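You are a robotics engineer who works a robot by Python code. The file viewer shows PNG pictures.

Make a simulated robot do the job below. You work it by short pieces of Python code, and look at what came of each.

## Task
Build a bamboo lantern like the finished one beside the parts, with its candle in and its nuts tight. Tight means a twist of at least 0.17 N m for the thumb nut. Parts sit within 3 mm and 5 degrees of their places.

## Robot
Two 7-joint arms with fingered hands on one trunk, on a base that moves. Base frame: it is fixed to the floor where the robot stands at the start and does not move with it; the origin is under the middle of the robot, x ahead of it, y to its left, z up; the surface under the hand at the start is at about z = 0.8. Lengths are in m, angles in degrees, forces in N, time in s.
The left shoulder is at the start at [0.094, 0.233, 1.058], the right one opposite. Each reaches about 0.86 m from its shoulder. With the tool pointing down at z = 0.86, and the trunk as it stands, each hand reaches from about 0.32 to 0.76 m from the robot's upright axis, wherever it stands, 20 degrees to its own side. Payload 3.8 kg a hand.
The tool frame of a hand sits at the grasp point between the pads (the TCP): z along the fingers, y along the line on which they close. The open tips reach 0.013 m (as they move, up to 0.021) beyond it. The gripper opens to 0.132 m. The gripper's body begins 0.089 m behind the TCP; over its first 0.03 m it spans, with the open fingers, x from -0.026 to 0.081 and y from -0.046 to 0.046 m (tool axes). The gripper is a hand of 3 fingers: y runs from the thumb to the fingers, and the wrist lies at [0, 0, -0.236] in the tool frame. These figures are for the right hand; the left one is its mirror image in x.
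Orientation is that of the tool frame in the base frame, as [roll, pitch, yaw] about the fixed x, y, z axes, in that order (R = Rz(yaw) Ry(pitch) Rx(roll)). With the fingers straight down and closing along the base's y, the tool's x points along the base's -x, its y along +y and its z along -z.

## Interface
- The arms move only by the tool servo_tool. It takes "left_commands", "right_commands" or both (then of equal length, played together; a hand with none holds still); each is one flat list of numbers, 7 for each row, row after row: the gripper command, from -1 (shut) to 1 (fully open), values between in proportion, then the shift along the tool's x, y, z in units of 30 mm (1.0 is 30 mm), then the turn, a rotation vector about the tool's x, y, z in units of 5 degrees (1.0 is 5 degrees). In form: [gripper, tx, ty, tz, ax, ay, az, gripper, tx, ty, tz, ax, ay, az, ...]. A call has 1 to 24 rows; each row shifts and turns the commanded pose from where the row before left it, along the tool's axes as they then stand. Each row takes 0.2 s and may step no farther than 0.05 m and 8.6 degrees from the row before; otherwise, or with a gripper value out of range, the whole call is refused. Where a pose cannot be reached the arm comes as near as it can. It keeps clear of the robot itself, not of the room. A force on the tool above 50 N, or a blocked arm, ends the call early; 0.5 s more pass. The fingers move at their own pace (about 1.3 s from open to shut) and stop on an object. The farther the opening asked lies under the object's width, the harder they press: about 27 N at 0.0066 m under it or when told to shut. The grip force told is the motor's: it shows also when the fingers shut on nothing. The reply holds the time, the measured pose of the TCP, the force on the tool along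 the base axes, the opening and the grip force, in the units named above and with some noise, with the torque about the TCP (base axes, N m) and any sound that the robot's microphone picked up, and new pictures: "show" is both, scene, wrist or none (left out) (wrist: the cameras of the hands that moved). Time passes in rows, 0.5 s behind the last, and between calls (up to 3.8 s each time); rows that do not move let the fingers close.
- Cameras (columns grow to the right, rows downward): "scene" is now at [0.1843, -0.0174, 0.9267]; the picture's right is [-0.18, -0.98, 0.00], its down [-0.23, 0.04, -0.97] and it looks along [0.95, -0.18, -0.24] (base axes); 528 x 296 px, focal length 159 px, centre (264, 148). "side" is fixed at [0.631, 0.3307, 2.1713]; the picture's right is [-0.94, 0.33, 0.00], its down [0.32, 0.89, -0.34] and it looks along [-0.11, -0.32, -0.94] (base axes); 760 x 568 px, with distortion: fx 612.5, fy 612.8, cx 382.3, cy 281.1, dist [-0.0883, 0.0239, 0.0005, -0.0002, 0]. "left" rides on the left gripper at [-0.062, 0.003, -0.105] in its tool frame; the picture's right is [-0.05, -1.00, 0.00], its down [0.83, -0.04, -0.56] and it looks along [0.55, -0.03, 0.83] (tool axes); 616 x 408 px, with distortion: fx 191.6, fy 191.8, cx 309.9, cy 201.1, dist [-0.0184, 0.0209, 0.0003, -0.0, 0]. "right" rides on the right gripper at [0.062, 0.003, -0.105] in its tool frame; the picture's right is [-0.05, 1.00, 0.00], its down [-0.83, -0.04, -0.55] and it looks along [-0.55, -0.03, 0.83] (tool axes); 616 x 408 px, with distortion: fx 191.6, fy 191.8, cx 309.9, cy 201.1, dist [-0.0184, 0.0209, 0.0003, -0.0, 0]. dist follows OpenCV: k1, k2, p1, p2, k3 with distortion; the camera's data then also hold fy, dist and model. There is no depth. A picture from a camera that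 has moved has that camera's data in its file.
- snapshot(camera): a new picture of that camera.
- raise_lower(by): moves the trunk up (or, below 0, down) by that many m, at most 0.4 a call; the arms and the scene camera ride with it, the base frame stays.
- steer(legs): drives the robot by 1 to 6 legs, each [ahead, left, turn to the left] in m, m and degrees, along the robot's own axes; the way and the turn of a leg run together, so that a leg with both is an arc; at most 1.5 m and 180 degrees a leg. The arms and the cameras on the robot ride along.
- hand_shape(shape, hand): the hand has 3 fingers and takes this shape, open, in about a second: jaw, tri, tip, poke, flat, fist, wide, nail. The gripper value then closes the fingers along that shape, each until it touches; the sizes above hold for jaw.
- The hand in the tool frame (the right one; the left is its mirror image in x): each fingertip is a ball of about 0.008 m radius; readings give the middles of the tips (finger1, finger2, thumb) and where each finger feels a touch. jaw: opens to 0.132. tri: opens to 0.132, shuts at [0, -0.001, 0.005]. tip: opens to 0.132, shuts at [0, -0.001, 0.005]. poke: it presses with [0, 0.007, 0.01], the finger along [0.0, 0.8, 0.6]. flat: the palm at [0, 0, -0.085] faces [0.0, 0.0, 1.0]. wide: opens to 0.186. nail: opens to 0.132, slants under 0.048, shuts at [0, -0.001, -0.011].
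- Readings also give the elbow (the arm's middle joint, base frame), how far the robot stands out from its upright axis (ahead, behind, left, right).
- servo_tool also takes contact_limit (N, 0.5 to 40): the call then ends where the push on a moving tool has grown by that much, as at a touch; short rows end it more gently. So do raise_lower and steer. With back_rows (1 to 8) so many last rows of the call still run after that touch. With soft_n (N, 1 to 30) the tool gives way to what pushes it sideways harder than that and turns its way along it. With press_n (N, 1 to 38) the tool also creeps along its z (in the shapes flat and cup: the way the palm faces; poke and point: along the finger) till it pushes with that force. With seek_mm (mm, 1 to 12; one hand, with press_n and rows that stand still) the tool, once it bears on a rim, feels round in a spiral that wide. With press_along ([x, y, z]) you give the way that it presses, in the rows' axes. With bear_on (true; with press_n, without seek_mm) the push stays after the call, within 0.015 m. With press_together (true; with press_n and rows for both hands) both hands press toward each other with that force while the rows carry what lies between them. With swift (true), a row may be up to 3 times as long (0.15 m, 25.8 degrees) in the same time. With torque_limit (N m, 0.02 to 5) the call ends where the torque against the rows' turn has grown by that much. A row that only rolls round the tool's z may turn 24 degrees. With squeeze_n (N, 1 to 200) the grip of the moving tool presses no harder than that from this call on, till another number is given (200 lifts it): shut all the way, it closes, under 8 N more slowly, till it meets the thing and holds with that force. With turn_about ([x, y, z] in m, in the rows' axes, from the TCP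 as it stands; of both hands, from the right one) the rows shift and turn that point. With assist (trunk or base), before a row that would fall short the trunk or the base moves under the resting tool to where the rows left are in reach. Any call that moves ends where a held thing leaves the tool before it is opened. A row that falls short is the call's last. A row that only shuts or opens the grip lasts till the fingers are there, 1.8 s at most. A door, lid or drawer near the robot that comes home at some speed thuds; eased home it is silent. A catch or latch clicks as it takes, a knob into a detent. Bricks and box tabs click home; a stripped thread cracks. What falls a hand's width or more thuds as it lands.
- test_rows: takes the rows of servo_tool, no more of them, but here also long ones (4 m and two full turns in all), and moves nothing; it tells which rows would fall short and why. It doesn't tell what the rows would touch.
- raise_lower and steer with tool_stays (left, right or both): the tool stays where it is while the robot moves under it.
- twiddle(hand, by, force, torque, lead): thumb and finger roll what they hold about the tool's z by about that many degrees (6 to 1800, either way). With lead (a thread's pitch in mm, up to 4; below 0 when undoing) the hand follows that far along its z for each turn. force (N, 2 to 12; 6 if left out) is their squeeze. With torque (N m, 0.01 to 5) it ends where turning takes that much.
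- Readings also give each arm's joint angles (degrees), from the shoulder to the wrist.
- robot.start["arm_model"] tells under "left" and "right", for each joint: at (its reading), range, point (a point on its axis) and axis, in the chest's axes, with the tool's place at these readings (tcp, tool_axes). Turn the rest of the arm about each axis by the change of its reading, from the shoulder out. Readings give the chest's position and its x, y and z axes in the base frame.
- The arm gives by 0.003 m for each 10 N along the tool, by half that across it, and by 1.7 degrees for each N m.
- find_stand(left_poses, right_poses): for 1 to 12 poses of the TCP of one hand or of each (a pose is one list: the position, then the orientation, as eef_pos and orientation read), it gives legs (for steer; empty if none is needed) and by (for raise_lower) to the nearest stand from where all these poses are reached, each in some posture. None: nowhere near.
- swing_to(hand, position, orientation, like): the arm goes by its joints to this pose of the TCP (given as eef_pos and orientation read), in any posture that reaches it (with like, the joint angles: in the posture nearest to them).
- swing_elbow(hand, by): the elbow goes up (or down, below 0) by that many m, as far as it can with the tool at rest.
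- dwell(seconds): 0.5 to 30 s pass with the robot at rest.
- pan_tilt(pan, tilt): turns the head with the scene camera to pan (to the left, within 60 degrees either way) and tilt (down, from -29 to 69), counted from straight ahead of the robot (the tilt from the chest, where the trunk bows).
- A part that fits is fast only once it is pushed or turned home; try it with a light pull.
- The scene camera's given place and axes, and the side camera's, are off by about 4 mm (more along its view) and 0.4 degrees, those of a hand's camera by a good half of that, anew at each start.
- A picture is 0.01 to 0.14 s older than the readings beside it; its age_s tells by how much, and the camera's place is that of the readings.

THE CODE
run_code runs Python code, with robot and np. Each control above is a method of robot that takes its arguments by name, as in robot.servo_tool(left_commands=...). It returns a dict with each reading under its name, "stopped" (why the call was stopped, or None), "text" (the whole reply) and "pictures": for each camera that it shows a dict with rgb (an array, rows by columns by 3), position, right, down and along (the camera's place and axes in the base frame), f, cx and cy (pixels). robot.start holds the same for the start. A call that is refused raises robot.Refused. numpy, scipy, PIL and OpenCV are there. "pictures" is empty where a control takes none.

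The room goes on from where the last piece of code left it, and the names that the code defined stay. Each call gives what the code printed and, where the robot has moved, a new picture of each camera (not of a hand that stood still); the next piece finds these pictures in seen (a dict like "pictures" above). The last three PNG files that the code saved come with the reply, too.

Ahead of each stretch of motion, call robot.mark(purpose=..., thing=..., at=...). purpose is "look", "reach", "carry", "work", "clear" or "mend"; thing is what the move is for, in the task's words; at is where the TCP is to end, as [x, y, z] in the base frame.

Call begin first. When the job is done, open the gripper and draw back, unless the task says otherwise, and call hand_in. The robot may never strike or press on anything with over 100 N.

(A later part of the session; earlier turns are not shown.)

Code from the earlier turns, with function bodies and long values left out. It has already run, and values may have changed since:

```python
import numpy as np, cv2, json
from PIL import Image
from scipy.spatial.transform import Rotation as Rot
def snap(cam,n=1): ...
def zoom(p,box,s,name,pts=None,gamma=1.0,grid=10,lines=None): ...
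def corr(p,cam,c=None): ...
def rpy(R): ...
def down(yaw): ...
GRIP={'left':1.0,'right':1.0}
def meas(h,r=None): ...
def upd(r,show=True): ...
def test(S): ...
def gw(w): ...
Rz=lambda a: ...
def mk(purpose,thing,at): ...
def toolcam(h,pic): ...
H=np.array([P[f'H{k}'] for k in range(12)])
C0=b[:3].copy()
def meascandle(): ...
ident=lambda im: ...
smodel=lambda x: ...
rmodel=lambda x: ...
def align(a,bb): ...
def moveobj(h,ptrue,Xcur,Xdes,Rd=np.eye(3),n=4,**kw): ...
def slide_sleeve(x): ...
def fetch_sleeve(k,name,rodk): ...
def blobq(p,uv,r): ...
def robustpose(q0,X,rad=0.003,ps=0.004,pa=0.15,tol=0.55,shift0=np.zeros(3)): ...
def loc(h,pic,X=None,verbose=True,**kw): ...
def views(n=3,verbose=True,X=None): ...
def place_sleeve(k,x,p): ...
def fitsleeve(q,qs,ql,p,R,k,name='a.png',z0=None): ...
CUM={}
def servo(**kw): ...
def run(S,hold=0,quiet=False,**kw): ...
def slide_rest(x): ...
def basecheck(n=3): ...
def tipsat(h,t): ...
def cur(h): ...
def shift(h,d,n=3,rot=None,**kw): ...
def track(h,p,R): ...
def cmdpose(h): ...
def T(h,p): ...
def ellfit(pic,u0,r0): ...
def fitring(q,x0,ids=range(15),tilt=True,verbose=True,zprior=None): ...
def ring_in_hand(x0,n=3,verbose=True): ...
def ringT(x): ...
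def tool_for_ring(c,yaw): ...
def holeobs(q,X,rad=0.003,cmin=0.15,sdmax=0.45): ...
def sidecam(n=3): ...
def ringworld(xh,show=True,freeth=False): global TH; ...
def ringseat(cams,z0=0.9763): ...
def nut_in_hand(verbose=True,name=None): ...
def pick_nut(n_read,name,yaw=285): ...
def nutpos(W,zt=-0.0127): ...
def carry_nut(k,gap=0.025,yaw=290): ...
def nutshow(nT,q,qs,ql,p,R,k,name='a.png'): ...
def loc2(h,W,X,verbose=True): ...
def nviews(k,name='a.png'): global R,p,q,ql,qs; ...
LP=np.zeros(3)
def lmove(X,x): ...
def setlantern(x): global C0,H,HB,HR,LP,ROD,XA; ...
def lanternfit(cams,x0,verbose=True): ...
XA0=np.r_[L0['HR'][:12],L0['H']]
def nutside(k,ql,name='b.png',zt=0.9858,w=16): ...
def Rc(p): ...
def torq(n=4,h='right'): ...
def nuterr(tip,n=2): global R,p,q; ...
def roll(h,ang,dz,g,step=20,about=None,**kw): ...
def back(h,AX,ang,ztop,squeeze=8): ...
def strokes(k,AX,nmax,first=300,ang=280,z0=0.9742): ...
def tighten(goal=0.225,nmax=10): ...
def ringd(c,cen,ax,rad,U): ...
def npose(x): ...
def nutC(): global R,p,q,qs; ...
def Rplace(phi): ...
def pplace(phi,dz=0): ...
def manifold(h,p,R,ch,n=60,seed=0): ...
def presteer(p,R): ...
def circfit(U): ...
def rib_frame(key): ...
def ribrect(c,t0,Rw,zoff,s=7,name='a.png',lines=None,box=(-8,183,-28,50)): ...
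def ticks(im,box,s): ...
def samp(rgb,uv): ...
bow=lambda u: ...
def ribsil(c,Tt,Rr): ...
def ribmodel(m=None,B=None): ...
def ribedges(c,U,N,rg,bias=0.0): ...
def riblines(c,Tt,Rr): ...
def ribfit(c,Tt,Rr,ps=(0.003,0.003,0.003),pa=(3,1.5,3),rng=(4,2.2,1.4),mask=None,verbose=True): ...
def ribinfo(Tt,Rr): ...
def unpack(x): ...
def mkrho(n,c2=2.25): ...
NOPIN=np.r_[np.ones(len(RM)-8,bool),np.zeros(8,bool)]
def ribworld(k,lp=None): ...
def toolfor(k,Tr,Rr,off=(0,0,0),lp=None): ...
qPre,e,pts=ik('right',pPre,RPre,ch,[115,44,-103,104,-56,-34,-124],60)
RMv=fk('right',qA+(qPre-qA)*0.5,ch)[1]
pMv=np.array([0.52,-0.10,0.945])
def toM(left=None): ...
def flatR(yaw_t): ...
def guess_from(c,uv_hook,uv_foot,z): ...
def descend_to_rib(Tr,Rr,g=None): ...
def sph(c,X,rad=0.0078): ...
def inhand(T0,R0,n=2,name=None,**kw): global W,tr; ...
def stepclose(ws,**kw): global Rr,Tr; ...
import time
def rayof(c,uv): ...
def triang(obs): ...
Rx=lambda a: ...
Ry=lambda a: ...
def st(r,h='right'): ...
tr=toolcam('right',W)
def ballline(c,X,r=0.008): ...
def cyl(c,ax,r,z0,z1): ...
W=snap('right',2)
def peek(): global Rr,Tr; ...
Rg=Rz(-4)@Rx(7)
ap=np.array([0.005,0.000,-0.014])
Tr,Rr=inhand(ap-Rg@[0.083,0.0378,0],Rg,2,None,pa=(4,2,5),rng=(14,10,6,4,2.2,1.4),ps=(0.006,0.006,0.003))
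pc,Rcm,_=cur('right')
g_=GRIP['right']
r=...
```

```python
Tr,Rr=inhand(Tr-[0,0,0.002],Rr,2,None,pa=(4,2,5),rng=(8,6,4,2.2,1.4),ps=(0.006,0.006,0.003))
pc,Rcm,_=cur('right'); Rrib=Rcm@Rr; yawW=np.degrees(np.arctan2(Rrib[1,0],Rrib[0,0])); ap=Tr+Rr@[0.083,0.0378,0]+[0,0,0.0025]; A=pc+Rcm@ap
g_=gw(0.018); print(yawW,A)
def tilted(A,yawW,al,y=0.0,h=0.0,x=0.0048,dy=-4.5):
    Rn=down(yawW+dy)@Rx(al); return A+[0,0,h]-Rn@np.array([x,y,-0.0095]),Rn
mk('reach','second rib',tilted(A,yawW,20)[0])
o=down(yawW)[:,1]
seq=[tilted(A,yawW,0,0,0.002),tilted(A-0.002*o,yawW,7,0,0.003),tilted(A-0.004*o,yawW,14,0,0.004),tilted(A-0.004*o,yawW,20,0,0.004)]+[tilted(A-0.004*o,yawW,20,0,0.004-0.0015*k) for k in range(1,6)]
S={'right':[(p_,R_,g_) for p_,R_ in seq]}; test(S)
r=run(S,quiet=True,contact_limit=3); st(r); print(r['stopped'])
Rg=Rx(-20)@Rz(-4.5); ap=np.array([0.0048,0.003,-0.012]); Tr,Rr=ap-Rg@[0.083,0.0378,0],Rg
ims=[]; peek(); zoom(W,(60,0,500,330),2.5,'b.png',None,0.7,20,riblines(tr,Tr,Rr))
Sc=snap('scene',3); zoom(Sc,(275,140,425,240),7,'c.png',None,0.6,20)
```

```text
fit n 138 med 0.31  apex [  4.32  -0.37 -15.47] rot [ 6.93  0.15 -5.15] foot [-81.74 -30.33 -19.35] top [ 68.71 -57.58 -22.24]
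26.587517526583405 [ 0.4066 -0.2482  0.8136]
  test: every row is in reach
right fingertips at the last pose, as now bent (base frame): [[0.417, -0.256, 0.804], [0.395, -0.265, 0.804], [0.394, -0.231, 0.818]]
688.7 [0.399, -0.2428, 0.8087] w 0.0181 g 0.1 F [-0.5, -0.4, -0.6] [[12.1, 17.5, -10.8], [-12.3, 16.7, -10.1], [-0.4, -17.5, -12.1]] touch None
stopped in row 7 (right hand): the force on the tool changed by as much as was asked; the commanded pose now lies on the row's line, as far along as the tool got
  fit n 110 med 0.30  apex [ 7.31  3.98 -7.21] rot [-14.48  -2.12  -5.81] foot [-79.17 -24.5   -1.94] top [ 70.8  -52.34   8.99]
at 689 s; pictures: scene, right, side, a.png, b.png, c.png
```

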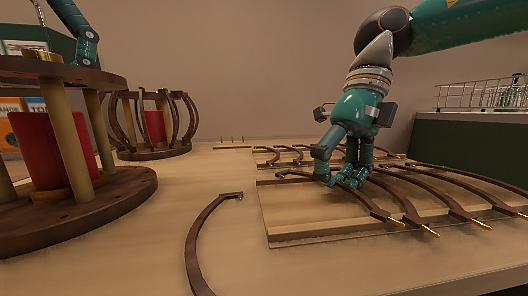

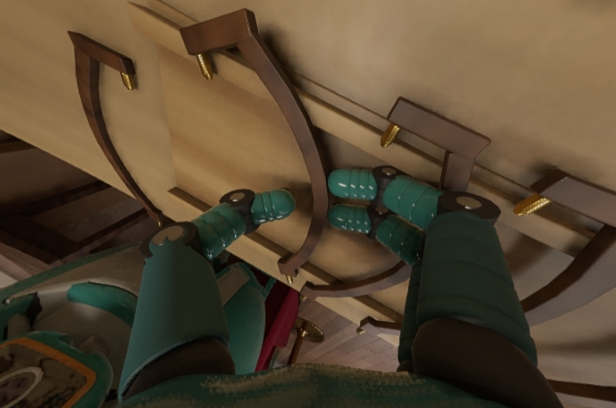

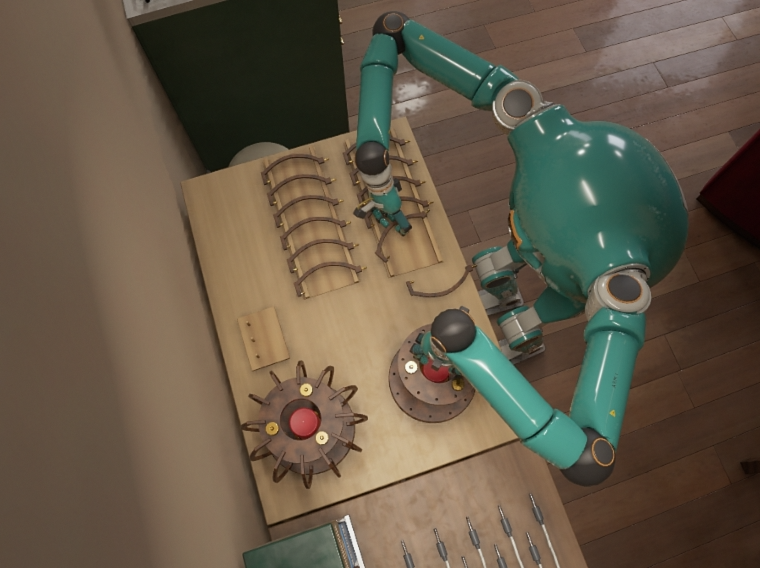

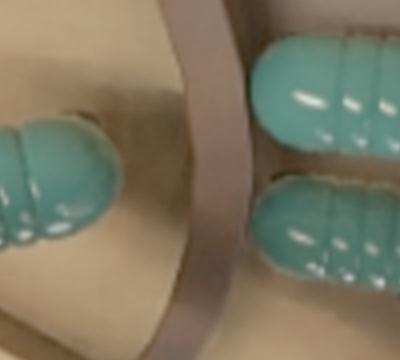

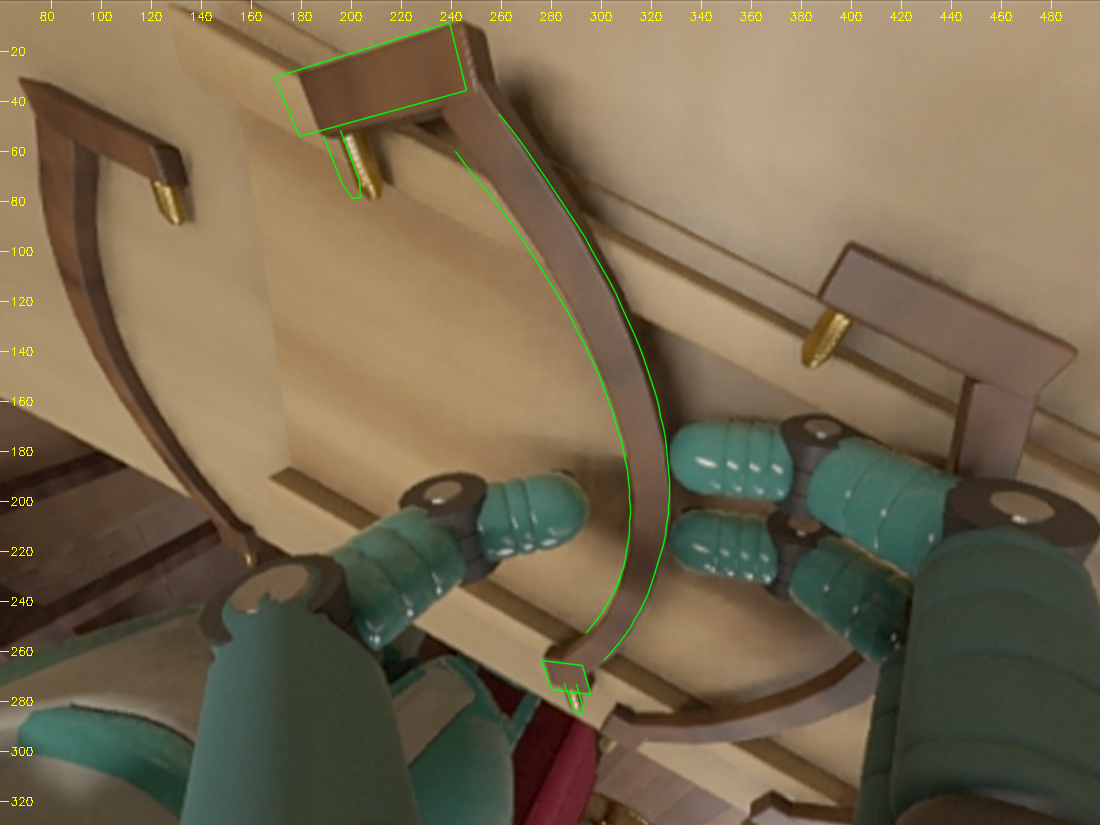

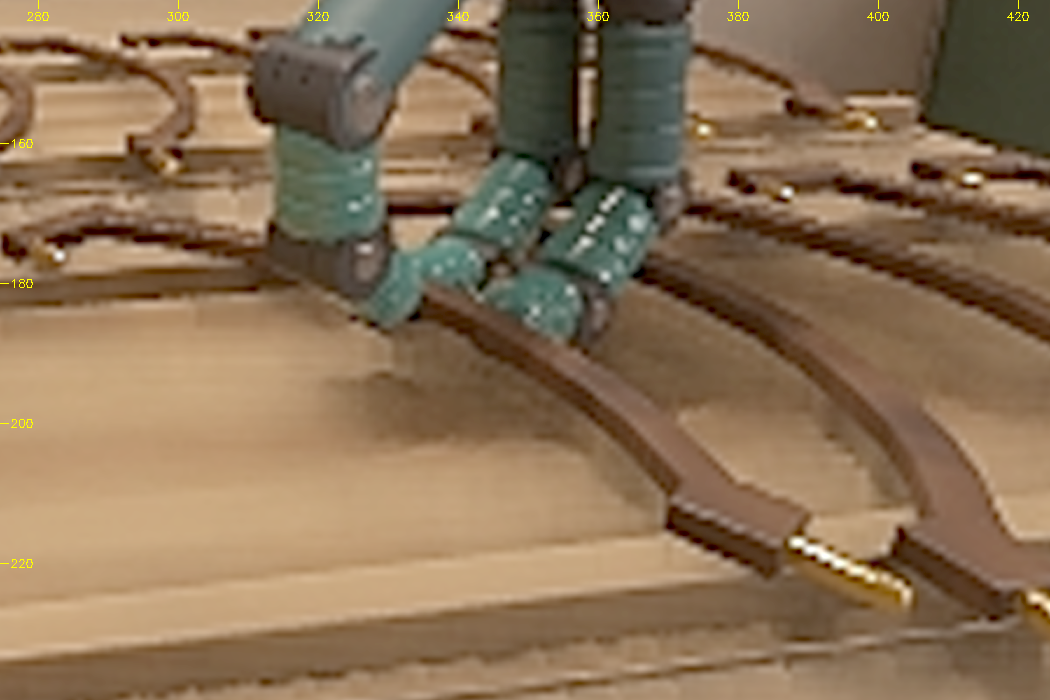

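```python
Rg=Rx(-20)@Rz(-5.5); ap=np.array([0.007,0.004,-0.008]); Tr,Rr=inhand(ap-Rg@[0.083,0.0378,0],Rg,2,None,pa=(1,1,4),rng=(10,8,6,4,2.2,1.4),ps=(0.004,0.004,0.003))
CUM.pop('right',None); pc,Rcm,_=cur('right'); print(pc,meas('right')[0])
gs=[0.014,0.011,0.008,0.005,0.002]; d=Rcm@np.array([0.001,0.003,0])+[0,0,-0.0012]
r=run({'right':[(pc+d*t,Rcm,gw(g_)) for t,g_ in zip((0.1,0.3,0.6,0.9,1),gs)]},quiet=True,squeeze_n=4); st(r); peek(); print(r.get('right_mean force'))
zoom(W,(60,0,500,330),2.5,'b.png',None,0.7,20,riblines(tr,Tr,Rr)); zoom(W,(270,160,360,250),11,'c.png',None,0.55,10)
```

```text
fit n 123 med 0.26  apex [ 6.71  4.79 -9.84] rot [-19.29  -1.65  -4.72] foot [-79.21 -24.45  -0.91] top [ 71.33 -49.01  10.03]
[ 0.3991 -0.2423  0.8082] [ 0.399  -0.2428  0.8087]
690.8 [0.4011, -0.2444, 0.8064] w 0.0079 g 3.7 F [-0.3, -0.7, 3.8] [[12.3, 11.2, -12.5], [-12.4, 11.4, -11.7], [-1.0, -13.1, -12.8]] touch [[14.1, 37.7, -14.3], [-11.9, 35.3, -9.5], None]
  fit n 78 med 0.33  apex [10.09  3.49  1.66] rot [-2.83 -8.72 -4.6 ] foot [-74.85 -27.82  -9.45] top [ 74.05 -53.15  14.52]
None
at 691 s; pictures: scene, right, side, a.png, b.png, c.png
```

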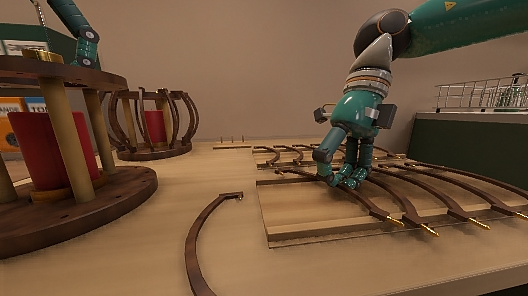

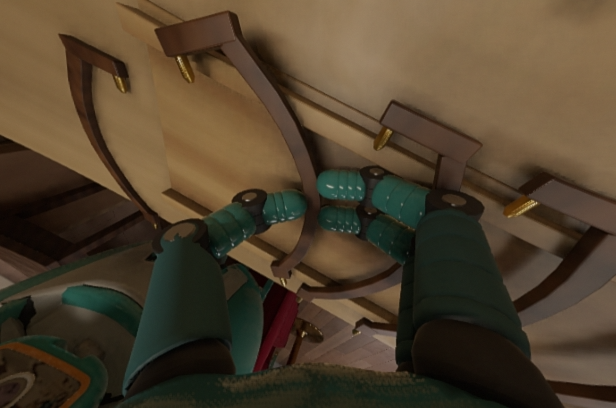

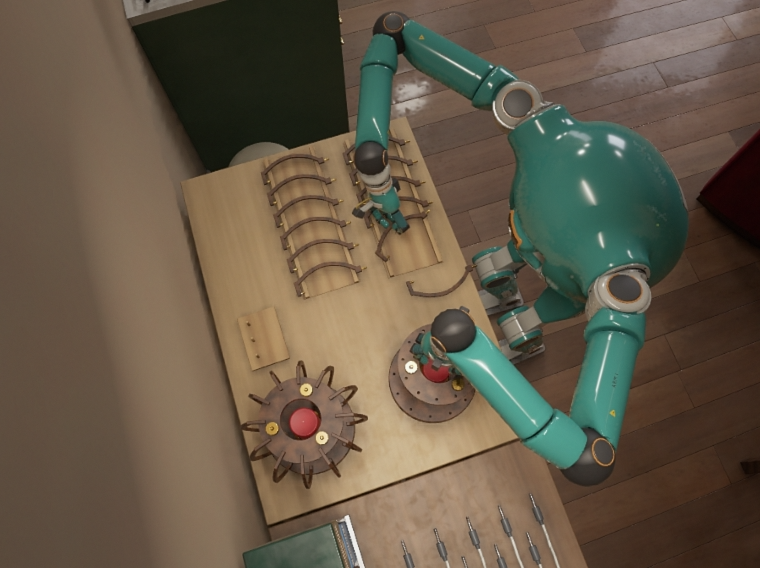

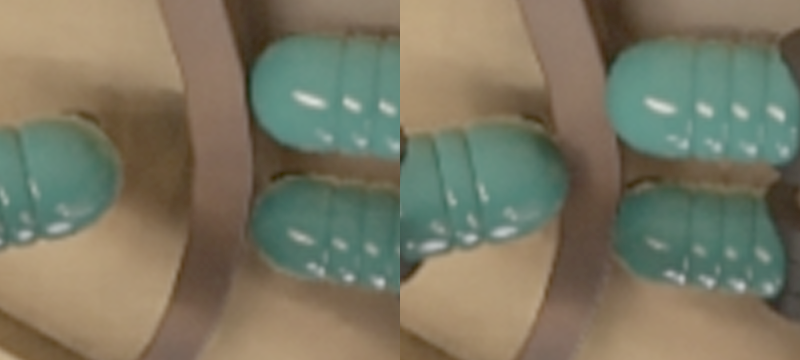

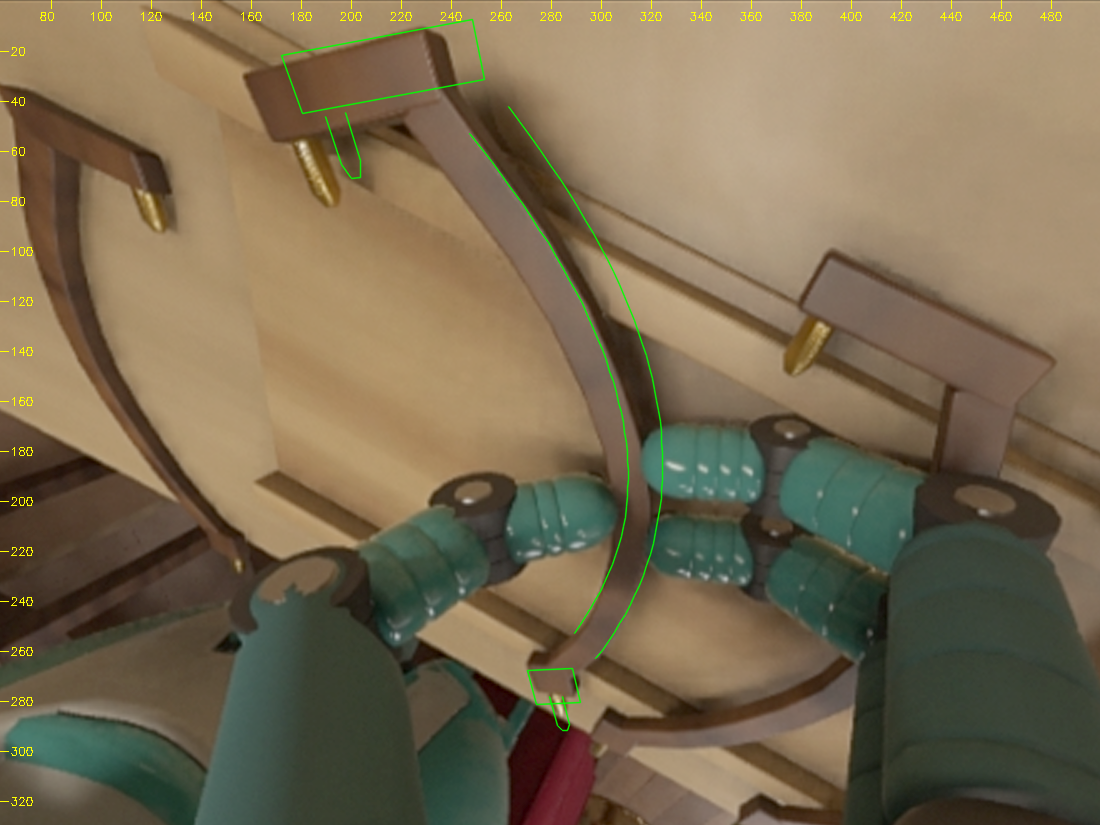

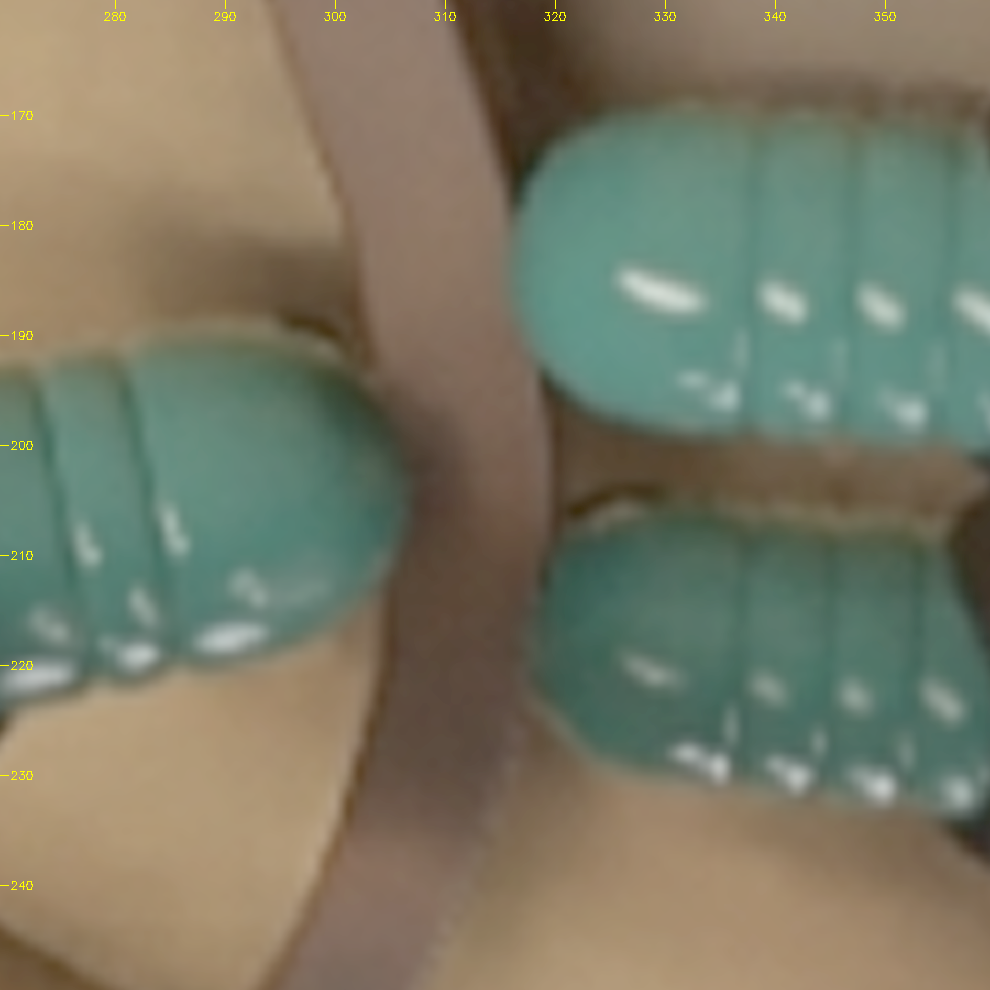

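```python
APL=np.array([0.083,0.0378,0])
def rolls(R): 
    e=Rot.from_matrix(R).as_euler('XYZ',degrees=True); return e
def findrib(T0,R0,n=2,name=None,dr=(0,-10,10,-20,20),dy=(0,-0.004,0.004),dz=(0,),new=True,show=True):
    global W,tr
    if new: W=snap('right',n); tr=toolcam('right',W)
    ap=T0+R0@APL; best=None
    for a in dr:
        for y in dy:
            for z in dz:
                Rg=Rx(a)@R0; T1,R1=ribfit(tr,ap+[0,y,z]-Rg@APL,Rg,pa=(6,3,4),ps=(0.004,0.004,0.003),rng=(9,6,4,2.2,1.4),mask=NOPIN,verbose=False)
                sc=ribfit.info[0]-60*ribfit.info[1]
                if best is None or sc>best[0]: best=(sc,T1,R1,ribfit.info)
        if best[3][0]>=126: break
    sc,T1,R1,ribfit.info=best
    if show: print('  n %d med %.2f'%ribfit.info,'apex',((T1+R1@APL)*1e3).round(2),'roll,pitch,yaw',rolls(R1).round(2),'foot',(T1*1e3).round(1))
    if name: zoom(W,(60,0,500,330),2.3,name,None,0.7,20,riblines(tr,T1,R1))
    return T1,R1
Rg=Rx(-16)@Rz(-5); Tr,Rr=findrib(np.array([0.006,0,-0.009])-Rg@APL,Rg,2,'b.png')
```

```text
n 113 med 0.21 apex [ 5.6  -0.07 -9.35] roll,pitch,yaw [-13.52   0.06  -4.74] foot [-80.2 -30.   -2.1]
at 691 s; pictures: b.png
```

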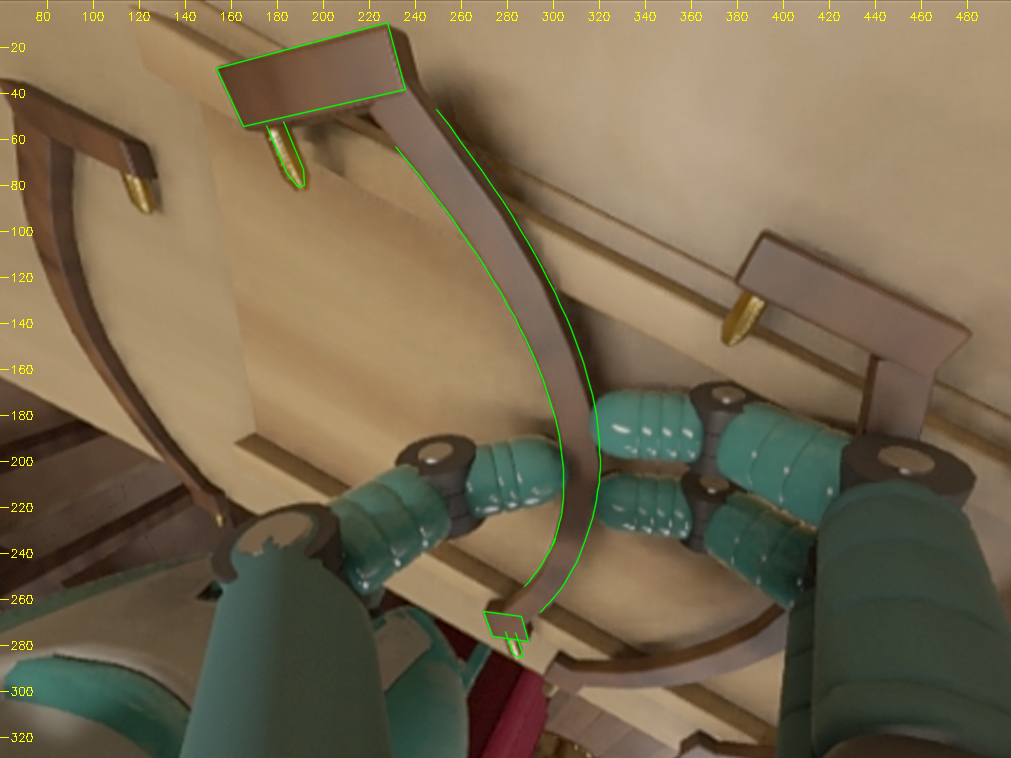

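```python
def peek(**kw):
    global Tr,Rr
    Tr,Rr=findrib(Tr,Rr,1,'b.png',**kw); ims.append(zoom(W,(265,160,365,250),4,None,None,0.55,0)); Image.fromarray(np.hstack(ims[-4:])).save('a.png')
pc,Rcm,_=cur('right'); g_=GRIP['right']; mk('carry','second rib',pc+[0,0,0.012]); ims=[]
r=run({'right':[(pc+[0,0,0.0016],Rcm,g_)]*2},quiet=True); st(r); print(r['stopped'],r.get('right_mean force')); peek()
Sc=snap('scene',3); zoom(Sc,(275,140,425,240),7,'c.png',None,0.6,20)
```

```text
691.9 [0.4015, -0.2439, 0.8085] w 0.0003 g 0.3 F [-0.5, -1.1, 1.5] [[11.9, 8.5, -10.5], [-11.8, 8.0, -10.1], [-0.8, -10.2, -10.7]] touch None
None None
  n 113 med 0.24 apex [ 8.59 -1.37 -5.65] roll,pitch,yaw [-8.45 -2.6  -7.32] foot [-78.5 -28.6  -5.6]
at 692 s; pictures: scene, right, side, b.png, a.png, c.png
```

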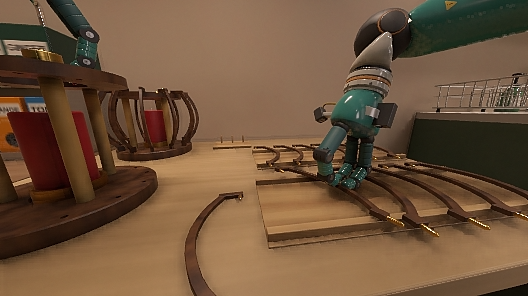

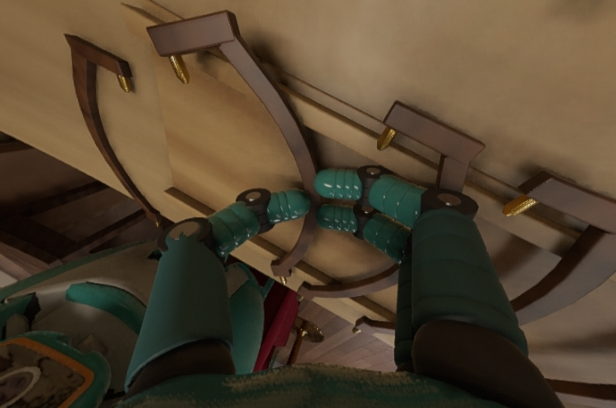

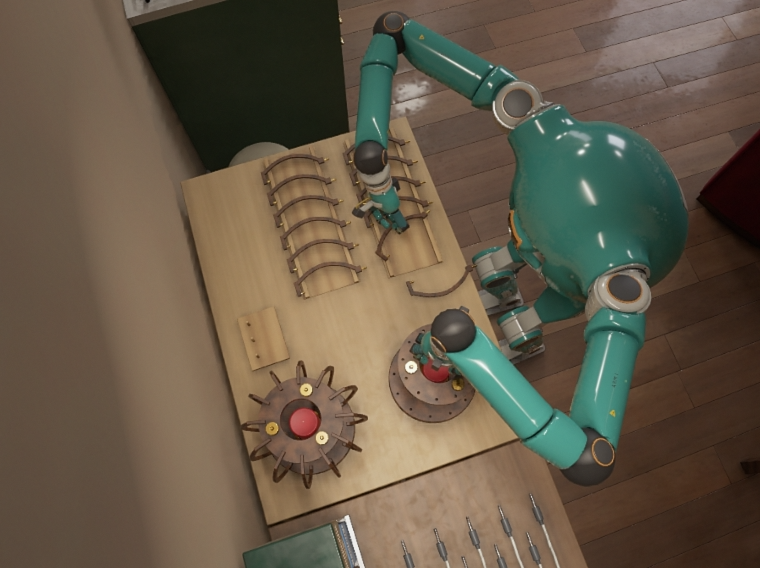

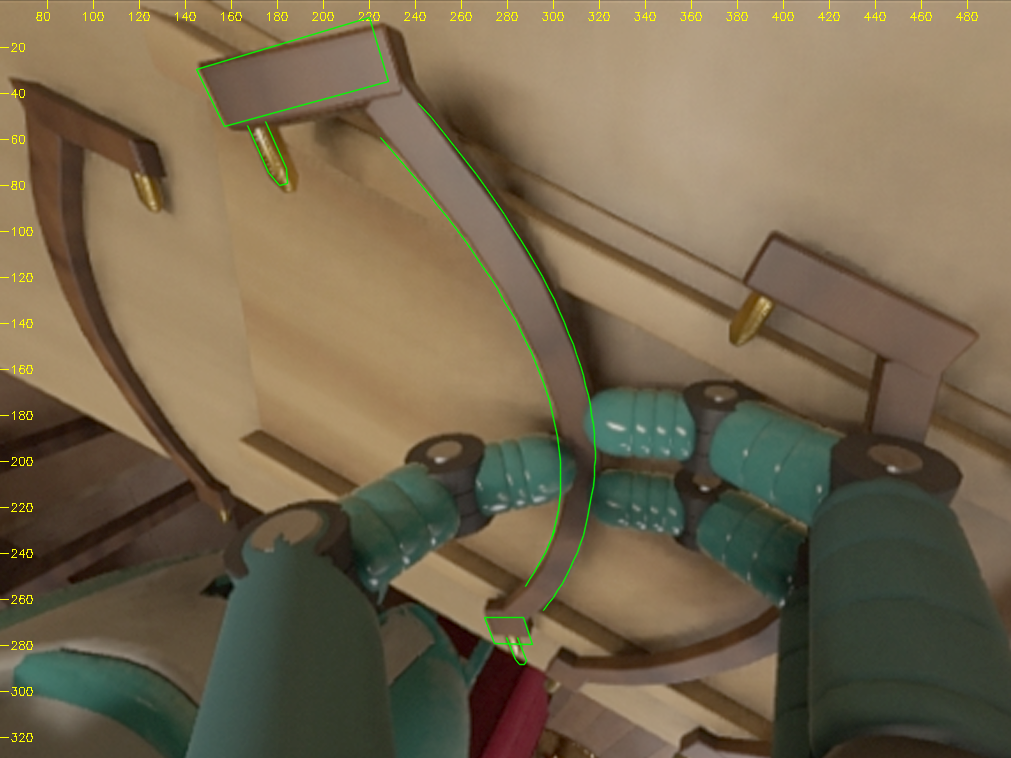

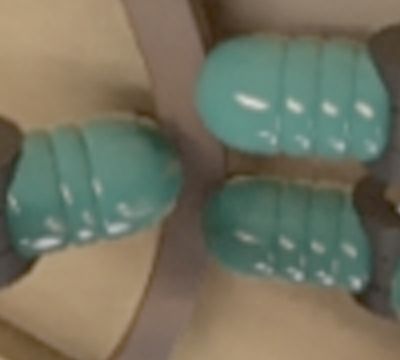

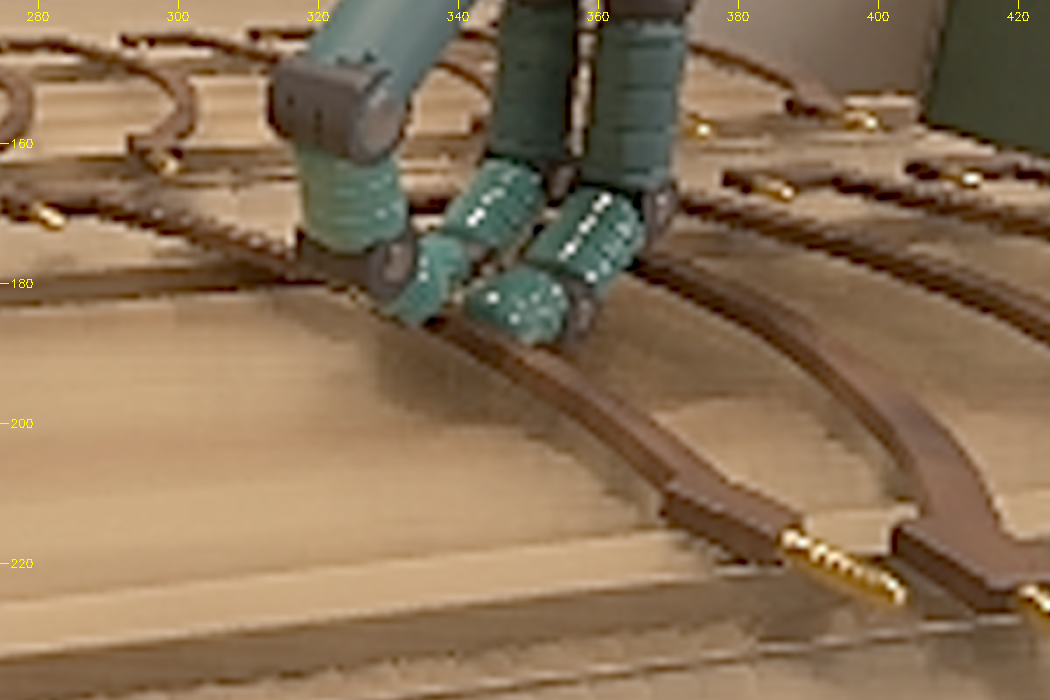

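```python
pc,Rcm,_=cur('right'); pl,Rl,_=cur('left'); mk('mend','second rib',pc)
S={'right':[(pc+[0,0,0.001],Rcm,gw(0.008)),(pc+[0,0,0.002],Rcm,gw(0.014)),(pc+[0,0,0.002],Rcm,gw(0.018)),(pc+[0,0,0.002],Rcm,gw(0.018))],'left':[(pl,Rl,gw(0.026))]*4}
r=run(S,quiet=True); st(r); st(r,'left')
Rg=Rx(-20)@Rz(-5); Tr,Rr=findrib(np.array([0.006,0,-0.007])-Rg@APL,Rg,2,'b.png',dr=(0,))
assert ribfit.info[0]>115
pc,Rcm,_=cur('right'); Rrib=Rcm@Rr; yawW=np.degrees(np.arctan2(Rrib[1,0],Rrib[0,0])); ap=Tr+Rr@APL+[0,0,0.0028]; A=pc+Rcm@ap; print(yawW,A)
seq=[tilted(A,yawW,12,0,0.001),tilted(A,yawW,5,0,0.0),tilted(A,yawW,-2,-0.0005,-0.002),tilted(A,yawW,-2,-0.0005,-0.003)]
mk('reach','second rib',seq[-1][0]); r=run({'right':[(p_,R_,gw(0.018)) for p_,R_ in seq]},quiet=True); st(r)
Rg=Rx(2)@Rz(-4.5); Tr,Rr=findrib(np.array([0.0048,0,-0.0153])-Rg@APL,Rg,2,'b.png',dr=(0,))
```

```text
693.6 [0.4005, -0.2446, 0.8088] w 0.0174 g 0.0 F [-1.0, 0.8, 0.7] [[13.1, 18.6, -11.1], [-12.1, 16.7, -10.7], [-0.3, -17.9, -11.9]] touch [[20.0, 47.3, -20.6], None, None]
693.6 [0.4428, 0.1321, 0.9777] w 0.0261 g 0.2 F [-0.2, -0.4, -0.4] [[-12.4, 20.6, 4.5], [11.9, 20.8, 5.4], [0.3, -21.6, 3.8]] touch None
  n 130 med 0.20 apex [ 7.23 -0.98 -7.59] roll,pitch,yaw [-19.32  -0.76  -4.76] foot [-78.6 -30.4   1.5]
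26.846755603087022 [ 0.4081 -0.2424  0.8144]
694.6 [0.4037, -0.2446, 0.8016] w 0.0187 g 0.1 F [0.0, -1.3, 0.2] [[13.1, 18.6, -11.1], [-12.1, 16.7, -10.7], [-0.3, -17.9, -11.9]] touch None
  n 123 med 0.30 apex [  4.09   0.69 -17.49] roll,pitch,yaw [ 1.15  0.34 -3.46] foot [-81.  -32.  -17.6]
at 695 s; pictures: scene, right, left, side, b.png
```

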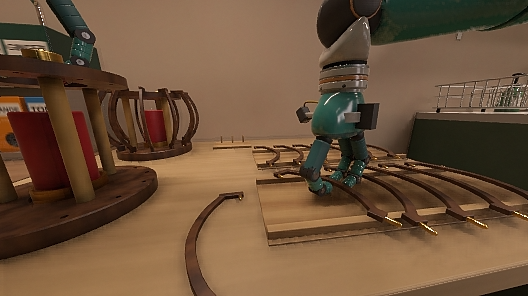

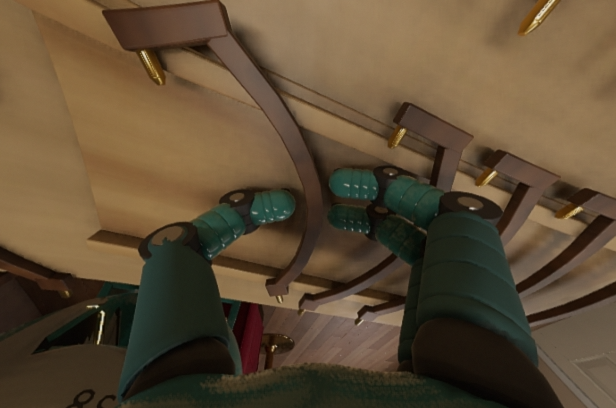

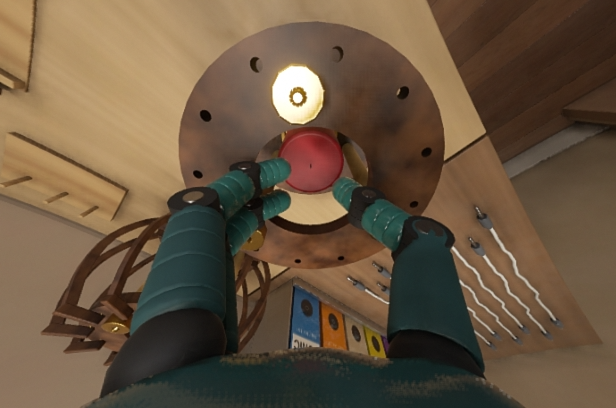

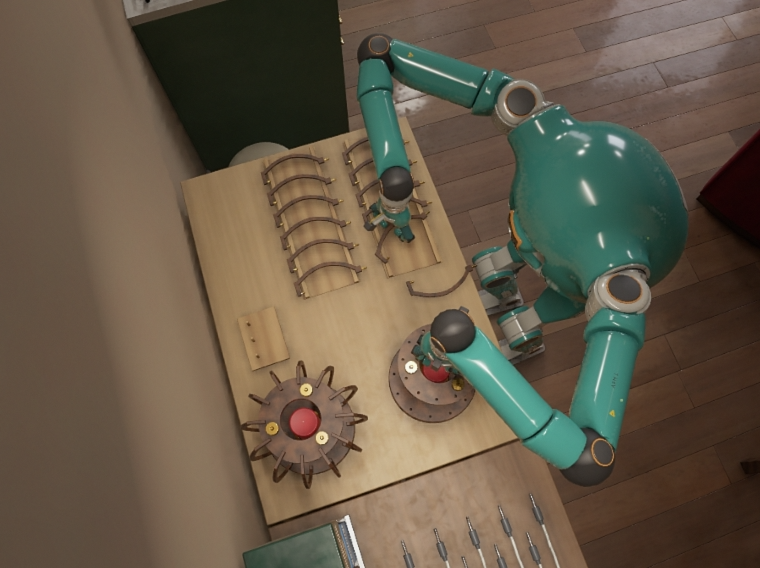

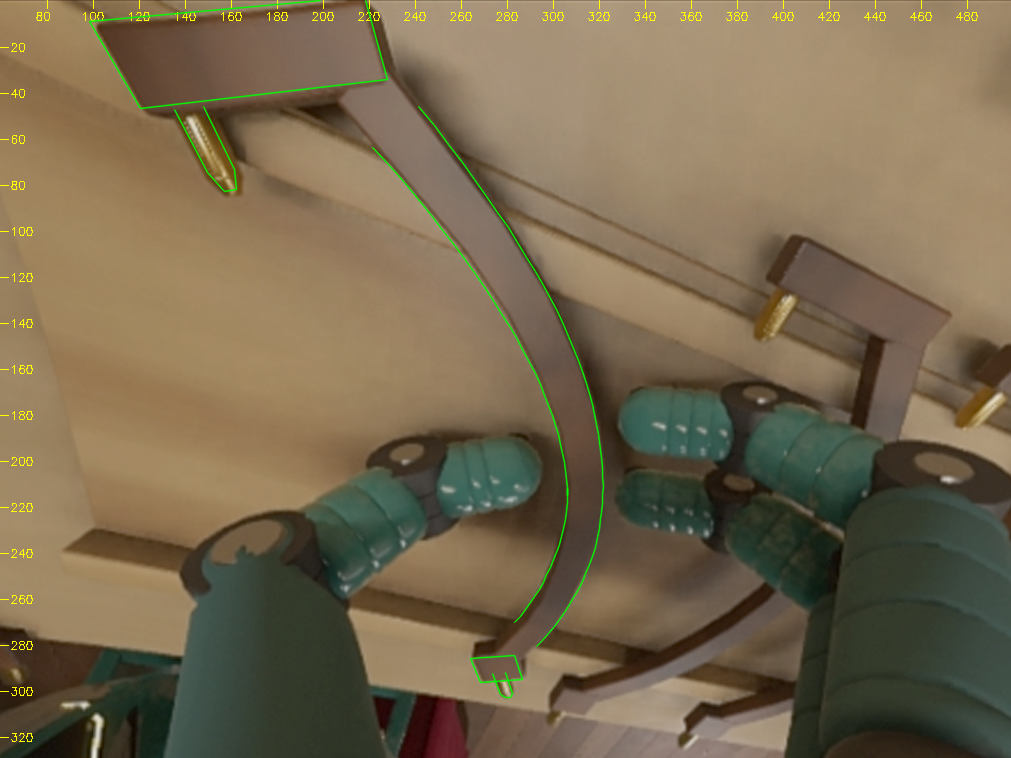

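```python
pc,Rcm,_=cur('right'); end=pc+Rcm@np.array([-0.0005,0.0008,-0.002]); ims=[]
gs=[0.014,0.011,0.008,0.005,0.001]
t0=time.time(); r=run({'right':[(end,Rcm,gw(g_)) for g_ in gs]},quiet=True,squeeze_n=5); st(r); Tr=Tr+[0,0,0.002]; peek(); print(r.get('right_mean force'))
for i in range(2):
    t0=time.time(); r=upd(robot.dwell(seconds=0.5),False); print('wall',round(time.time()-t0,2),r['right_mean force'],r['left_mean force']); st(r); peek()
```

```text
696.8 [0.4048, -0.2453, 0.8039] w 0.0075 g 5.2 F [0.7, 0.2, 1.1] [[11.9, 11.2, -12.0], [-12.4, 11.0, -12.7], [0.5, -11.0, -12.9]] touch [[9.6, 3.4, -11.8], [-9.9, 4.8, -11.6], [-0.2, -4.1, -13.4]]
  n 113 med 0.22 apex [  4.64  -0.14 -14.88] roll,pitch,yaw [ 0.74  0.24 -3.44] foot [-80.5 -32.9 -15. ]
[0.15, 0.12, -0.28]
wall 0.79 [0.25, 0.14, 0.3] [-0.03, 0.13, -0.23]
697.3 [0.4048, -0.2453, 0.8039] w 0.0065 g 4.8 F [0.3, -0.4, 0.1] [[12.1, 10.1, -11.1], [-11.5, 10.0, -11.9], [0.5, -11.0, -12.9]] touch [[10.3, 4.1, -12.0], [-10.5, 4.3, -12.1], [0.1, -4.1, -11.9]]
  n 118 med 0.25 apex [  4.4   -0.3  -13.29] roll,pitch,yaw [ 2.89 -0.67 -3.84] foot [-80.9 -32.4 -15.9]
wall 0.54 [-0.09, 0.04, 0.1] [-0.1, 0.11, -0.05]
697.8 [0.4048, -0.2453, 0.8039] w 0.0054 g 4.7 F [-0.1, 0.7, -0.2] [[12.1, 10.1, -11.1], [-11.5, 10.3, -11.3], [0.5, -11.0, -12.9]] touch [[10.4, 2.7, -11.8], [-10.6, 3.5, -11.5], [-0.1, -4.8, -11.9]]
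  n 117 med 0.23 apex [  4.38  -0.43 -13.16] roll,pitch,yaw [ 2.8  -0.09 -3.71] foot [-80.9 -32.7 -14.9]
at 698 s; pictures: scene, right, side, b.png, a.png
```

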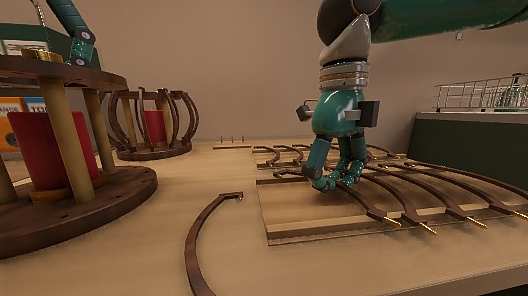

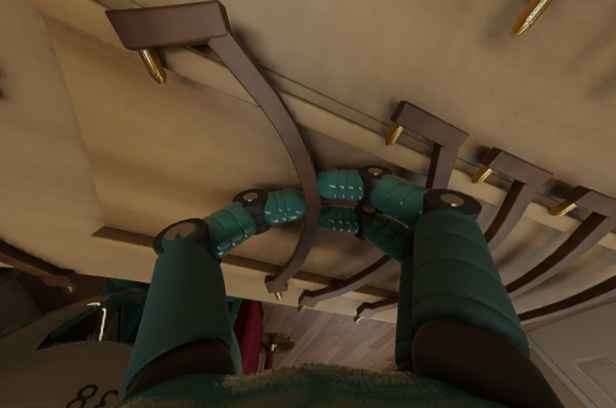

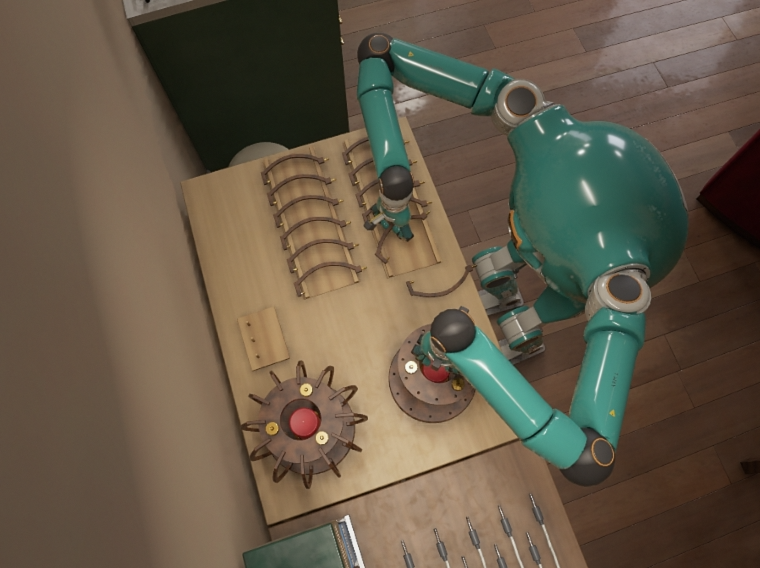

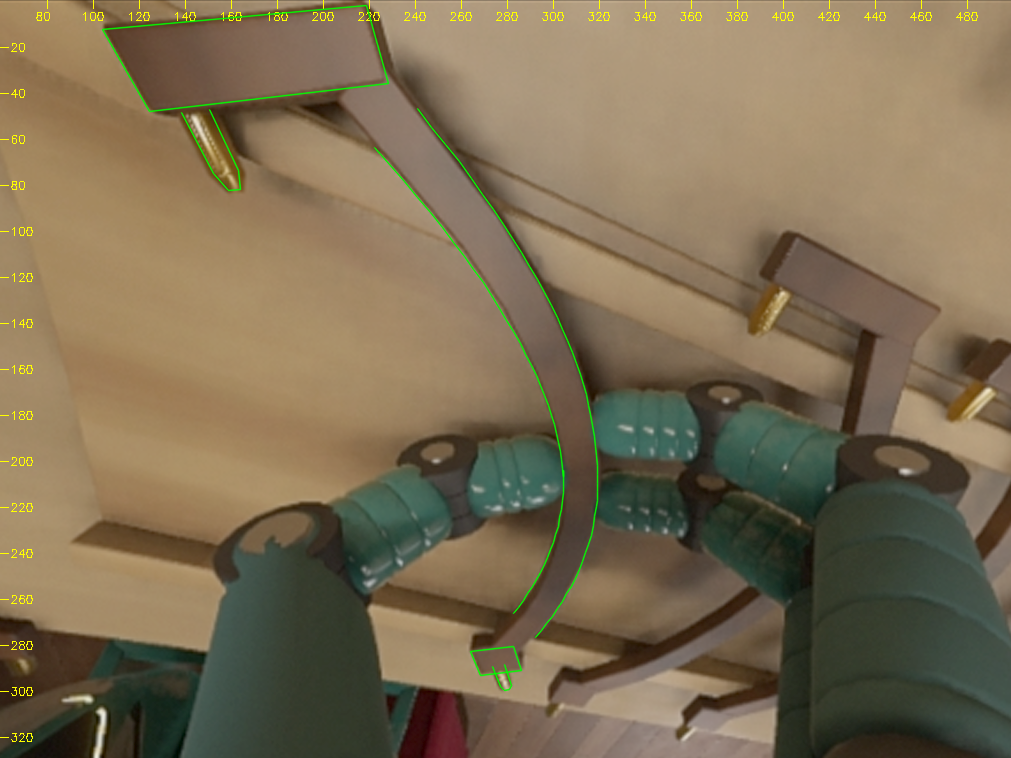

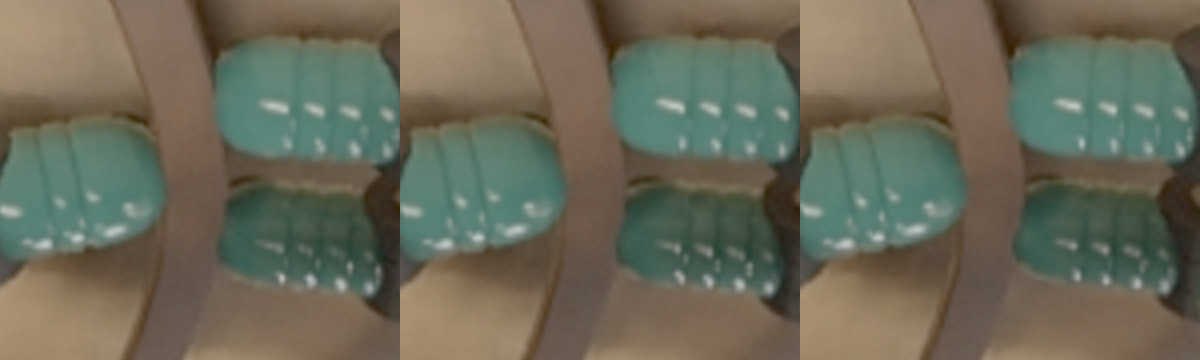

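```python
pc,Rcm,_=cur('right'); pl,Rl,_=cur('left'); g_=GRIP['right']; mk('carry','second rib',pc+[0,0,0.03])
S={'right':[(pc+[0,0,z],Rcm,g_) for z in (0.004,0.012,0.022,0.03)],'left':[(pl,Rl,gw(0.018))]*4}
r=run(S,quiet=True); st(r); print(r['stopped']); st(r,'left'); peek()
print(pMv,rpy(RMv),qPre); print(np.degrees(np.arctan2(*(H-C0)[:,1::-1].T)).round(1))
```

```text
699.2 [0.4028, -0.2467, 0.8341] w 0.0054 g 5.0 F [0.2, -0.7, -0.6] [[12.1, 10.1, -11.1], [-11.5, 10.3, -11.3], [0.5, -11.0, -12.9]] touch [[10.0, 2.8, -12.3], [-10.2, 3.4, -10.6], [-0.4, -3.9, -11.6]]
None
699.2 [0.4429, 0.1322, 0.9778] w 0.0178 g 0.1 F [-0.4, 0.7, 0.0] [[-12.0, 16.1, 5.0], [11.9, 16.5, 4.8], [-0.3, -17.6, 3.7]] touch None
  n 105 med 0.24 apex [  5.47  -0.28 -13.18] roll,pitch,yaw [ 2.93 -1.   -4.31] foot [-80.1 -31.6 -16.3]
[ 0.52  -0.1    0.945] [-146.563   -34.6674   30.0714] [ 116.0199   64.2301 -101.5809  117.1242  -64.6948  -28.8491 -115.9514]
[   4.7   34.7   64.7   94.7  124.7  154.7 -175.3 -145.3 -115.3  -85.3  -55.3  -25.3]
at 699 s; pictures: scene, right, left, side, b.png, a.png
```

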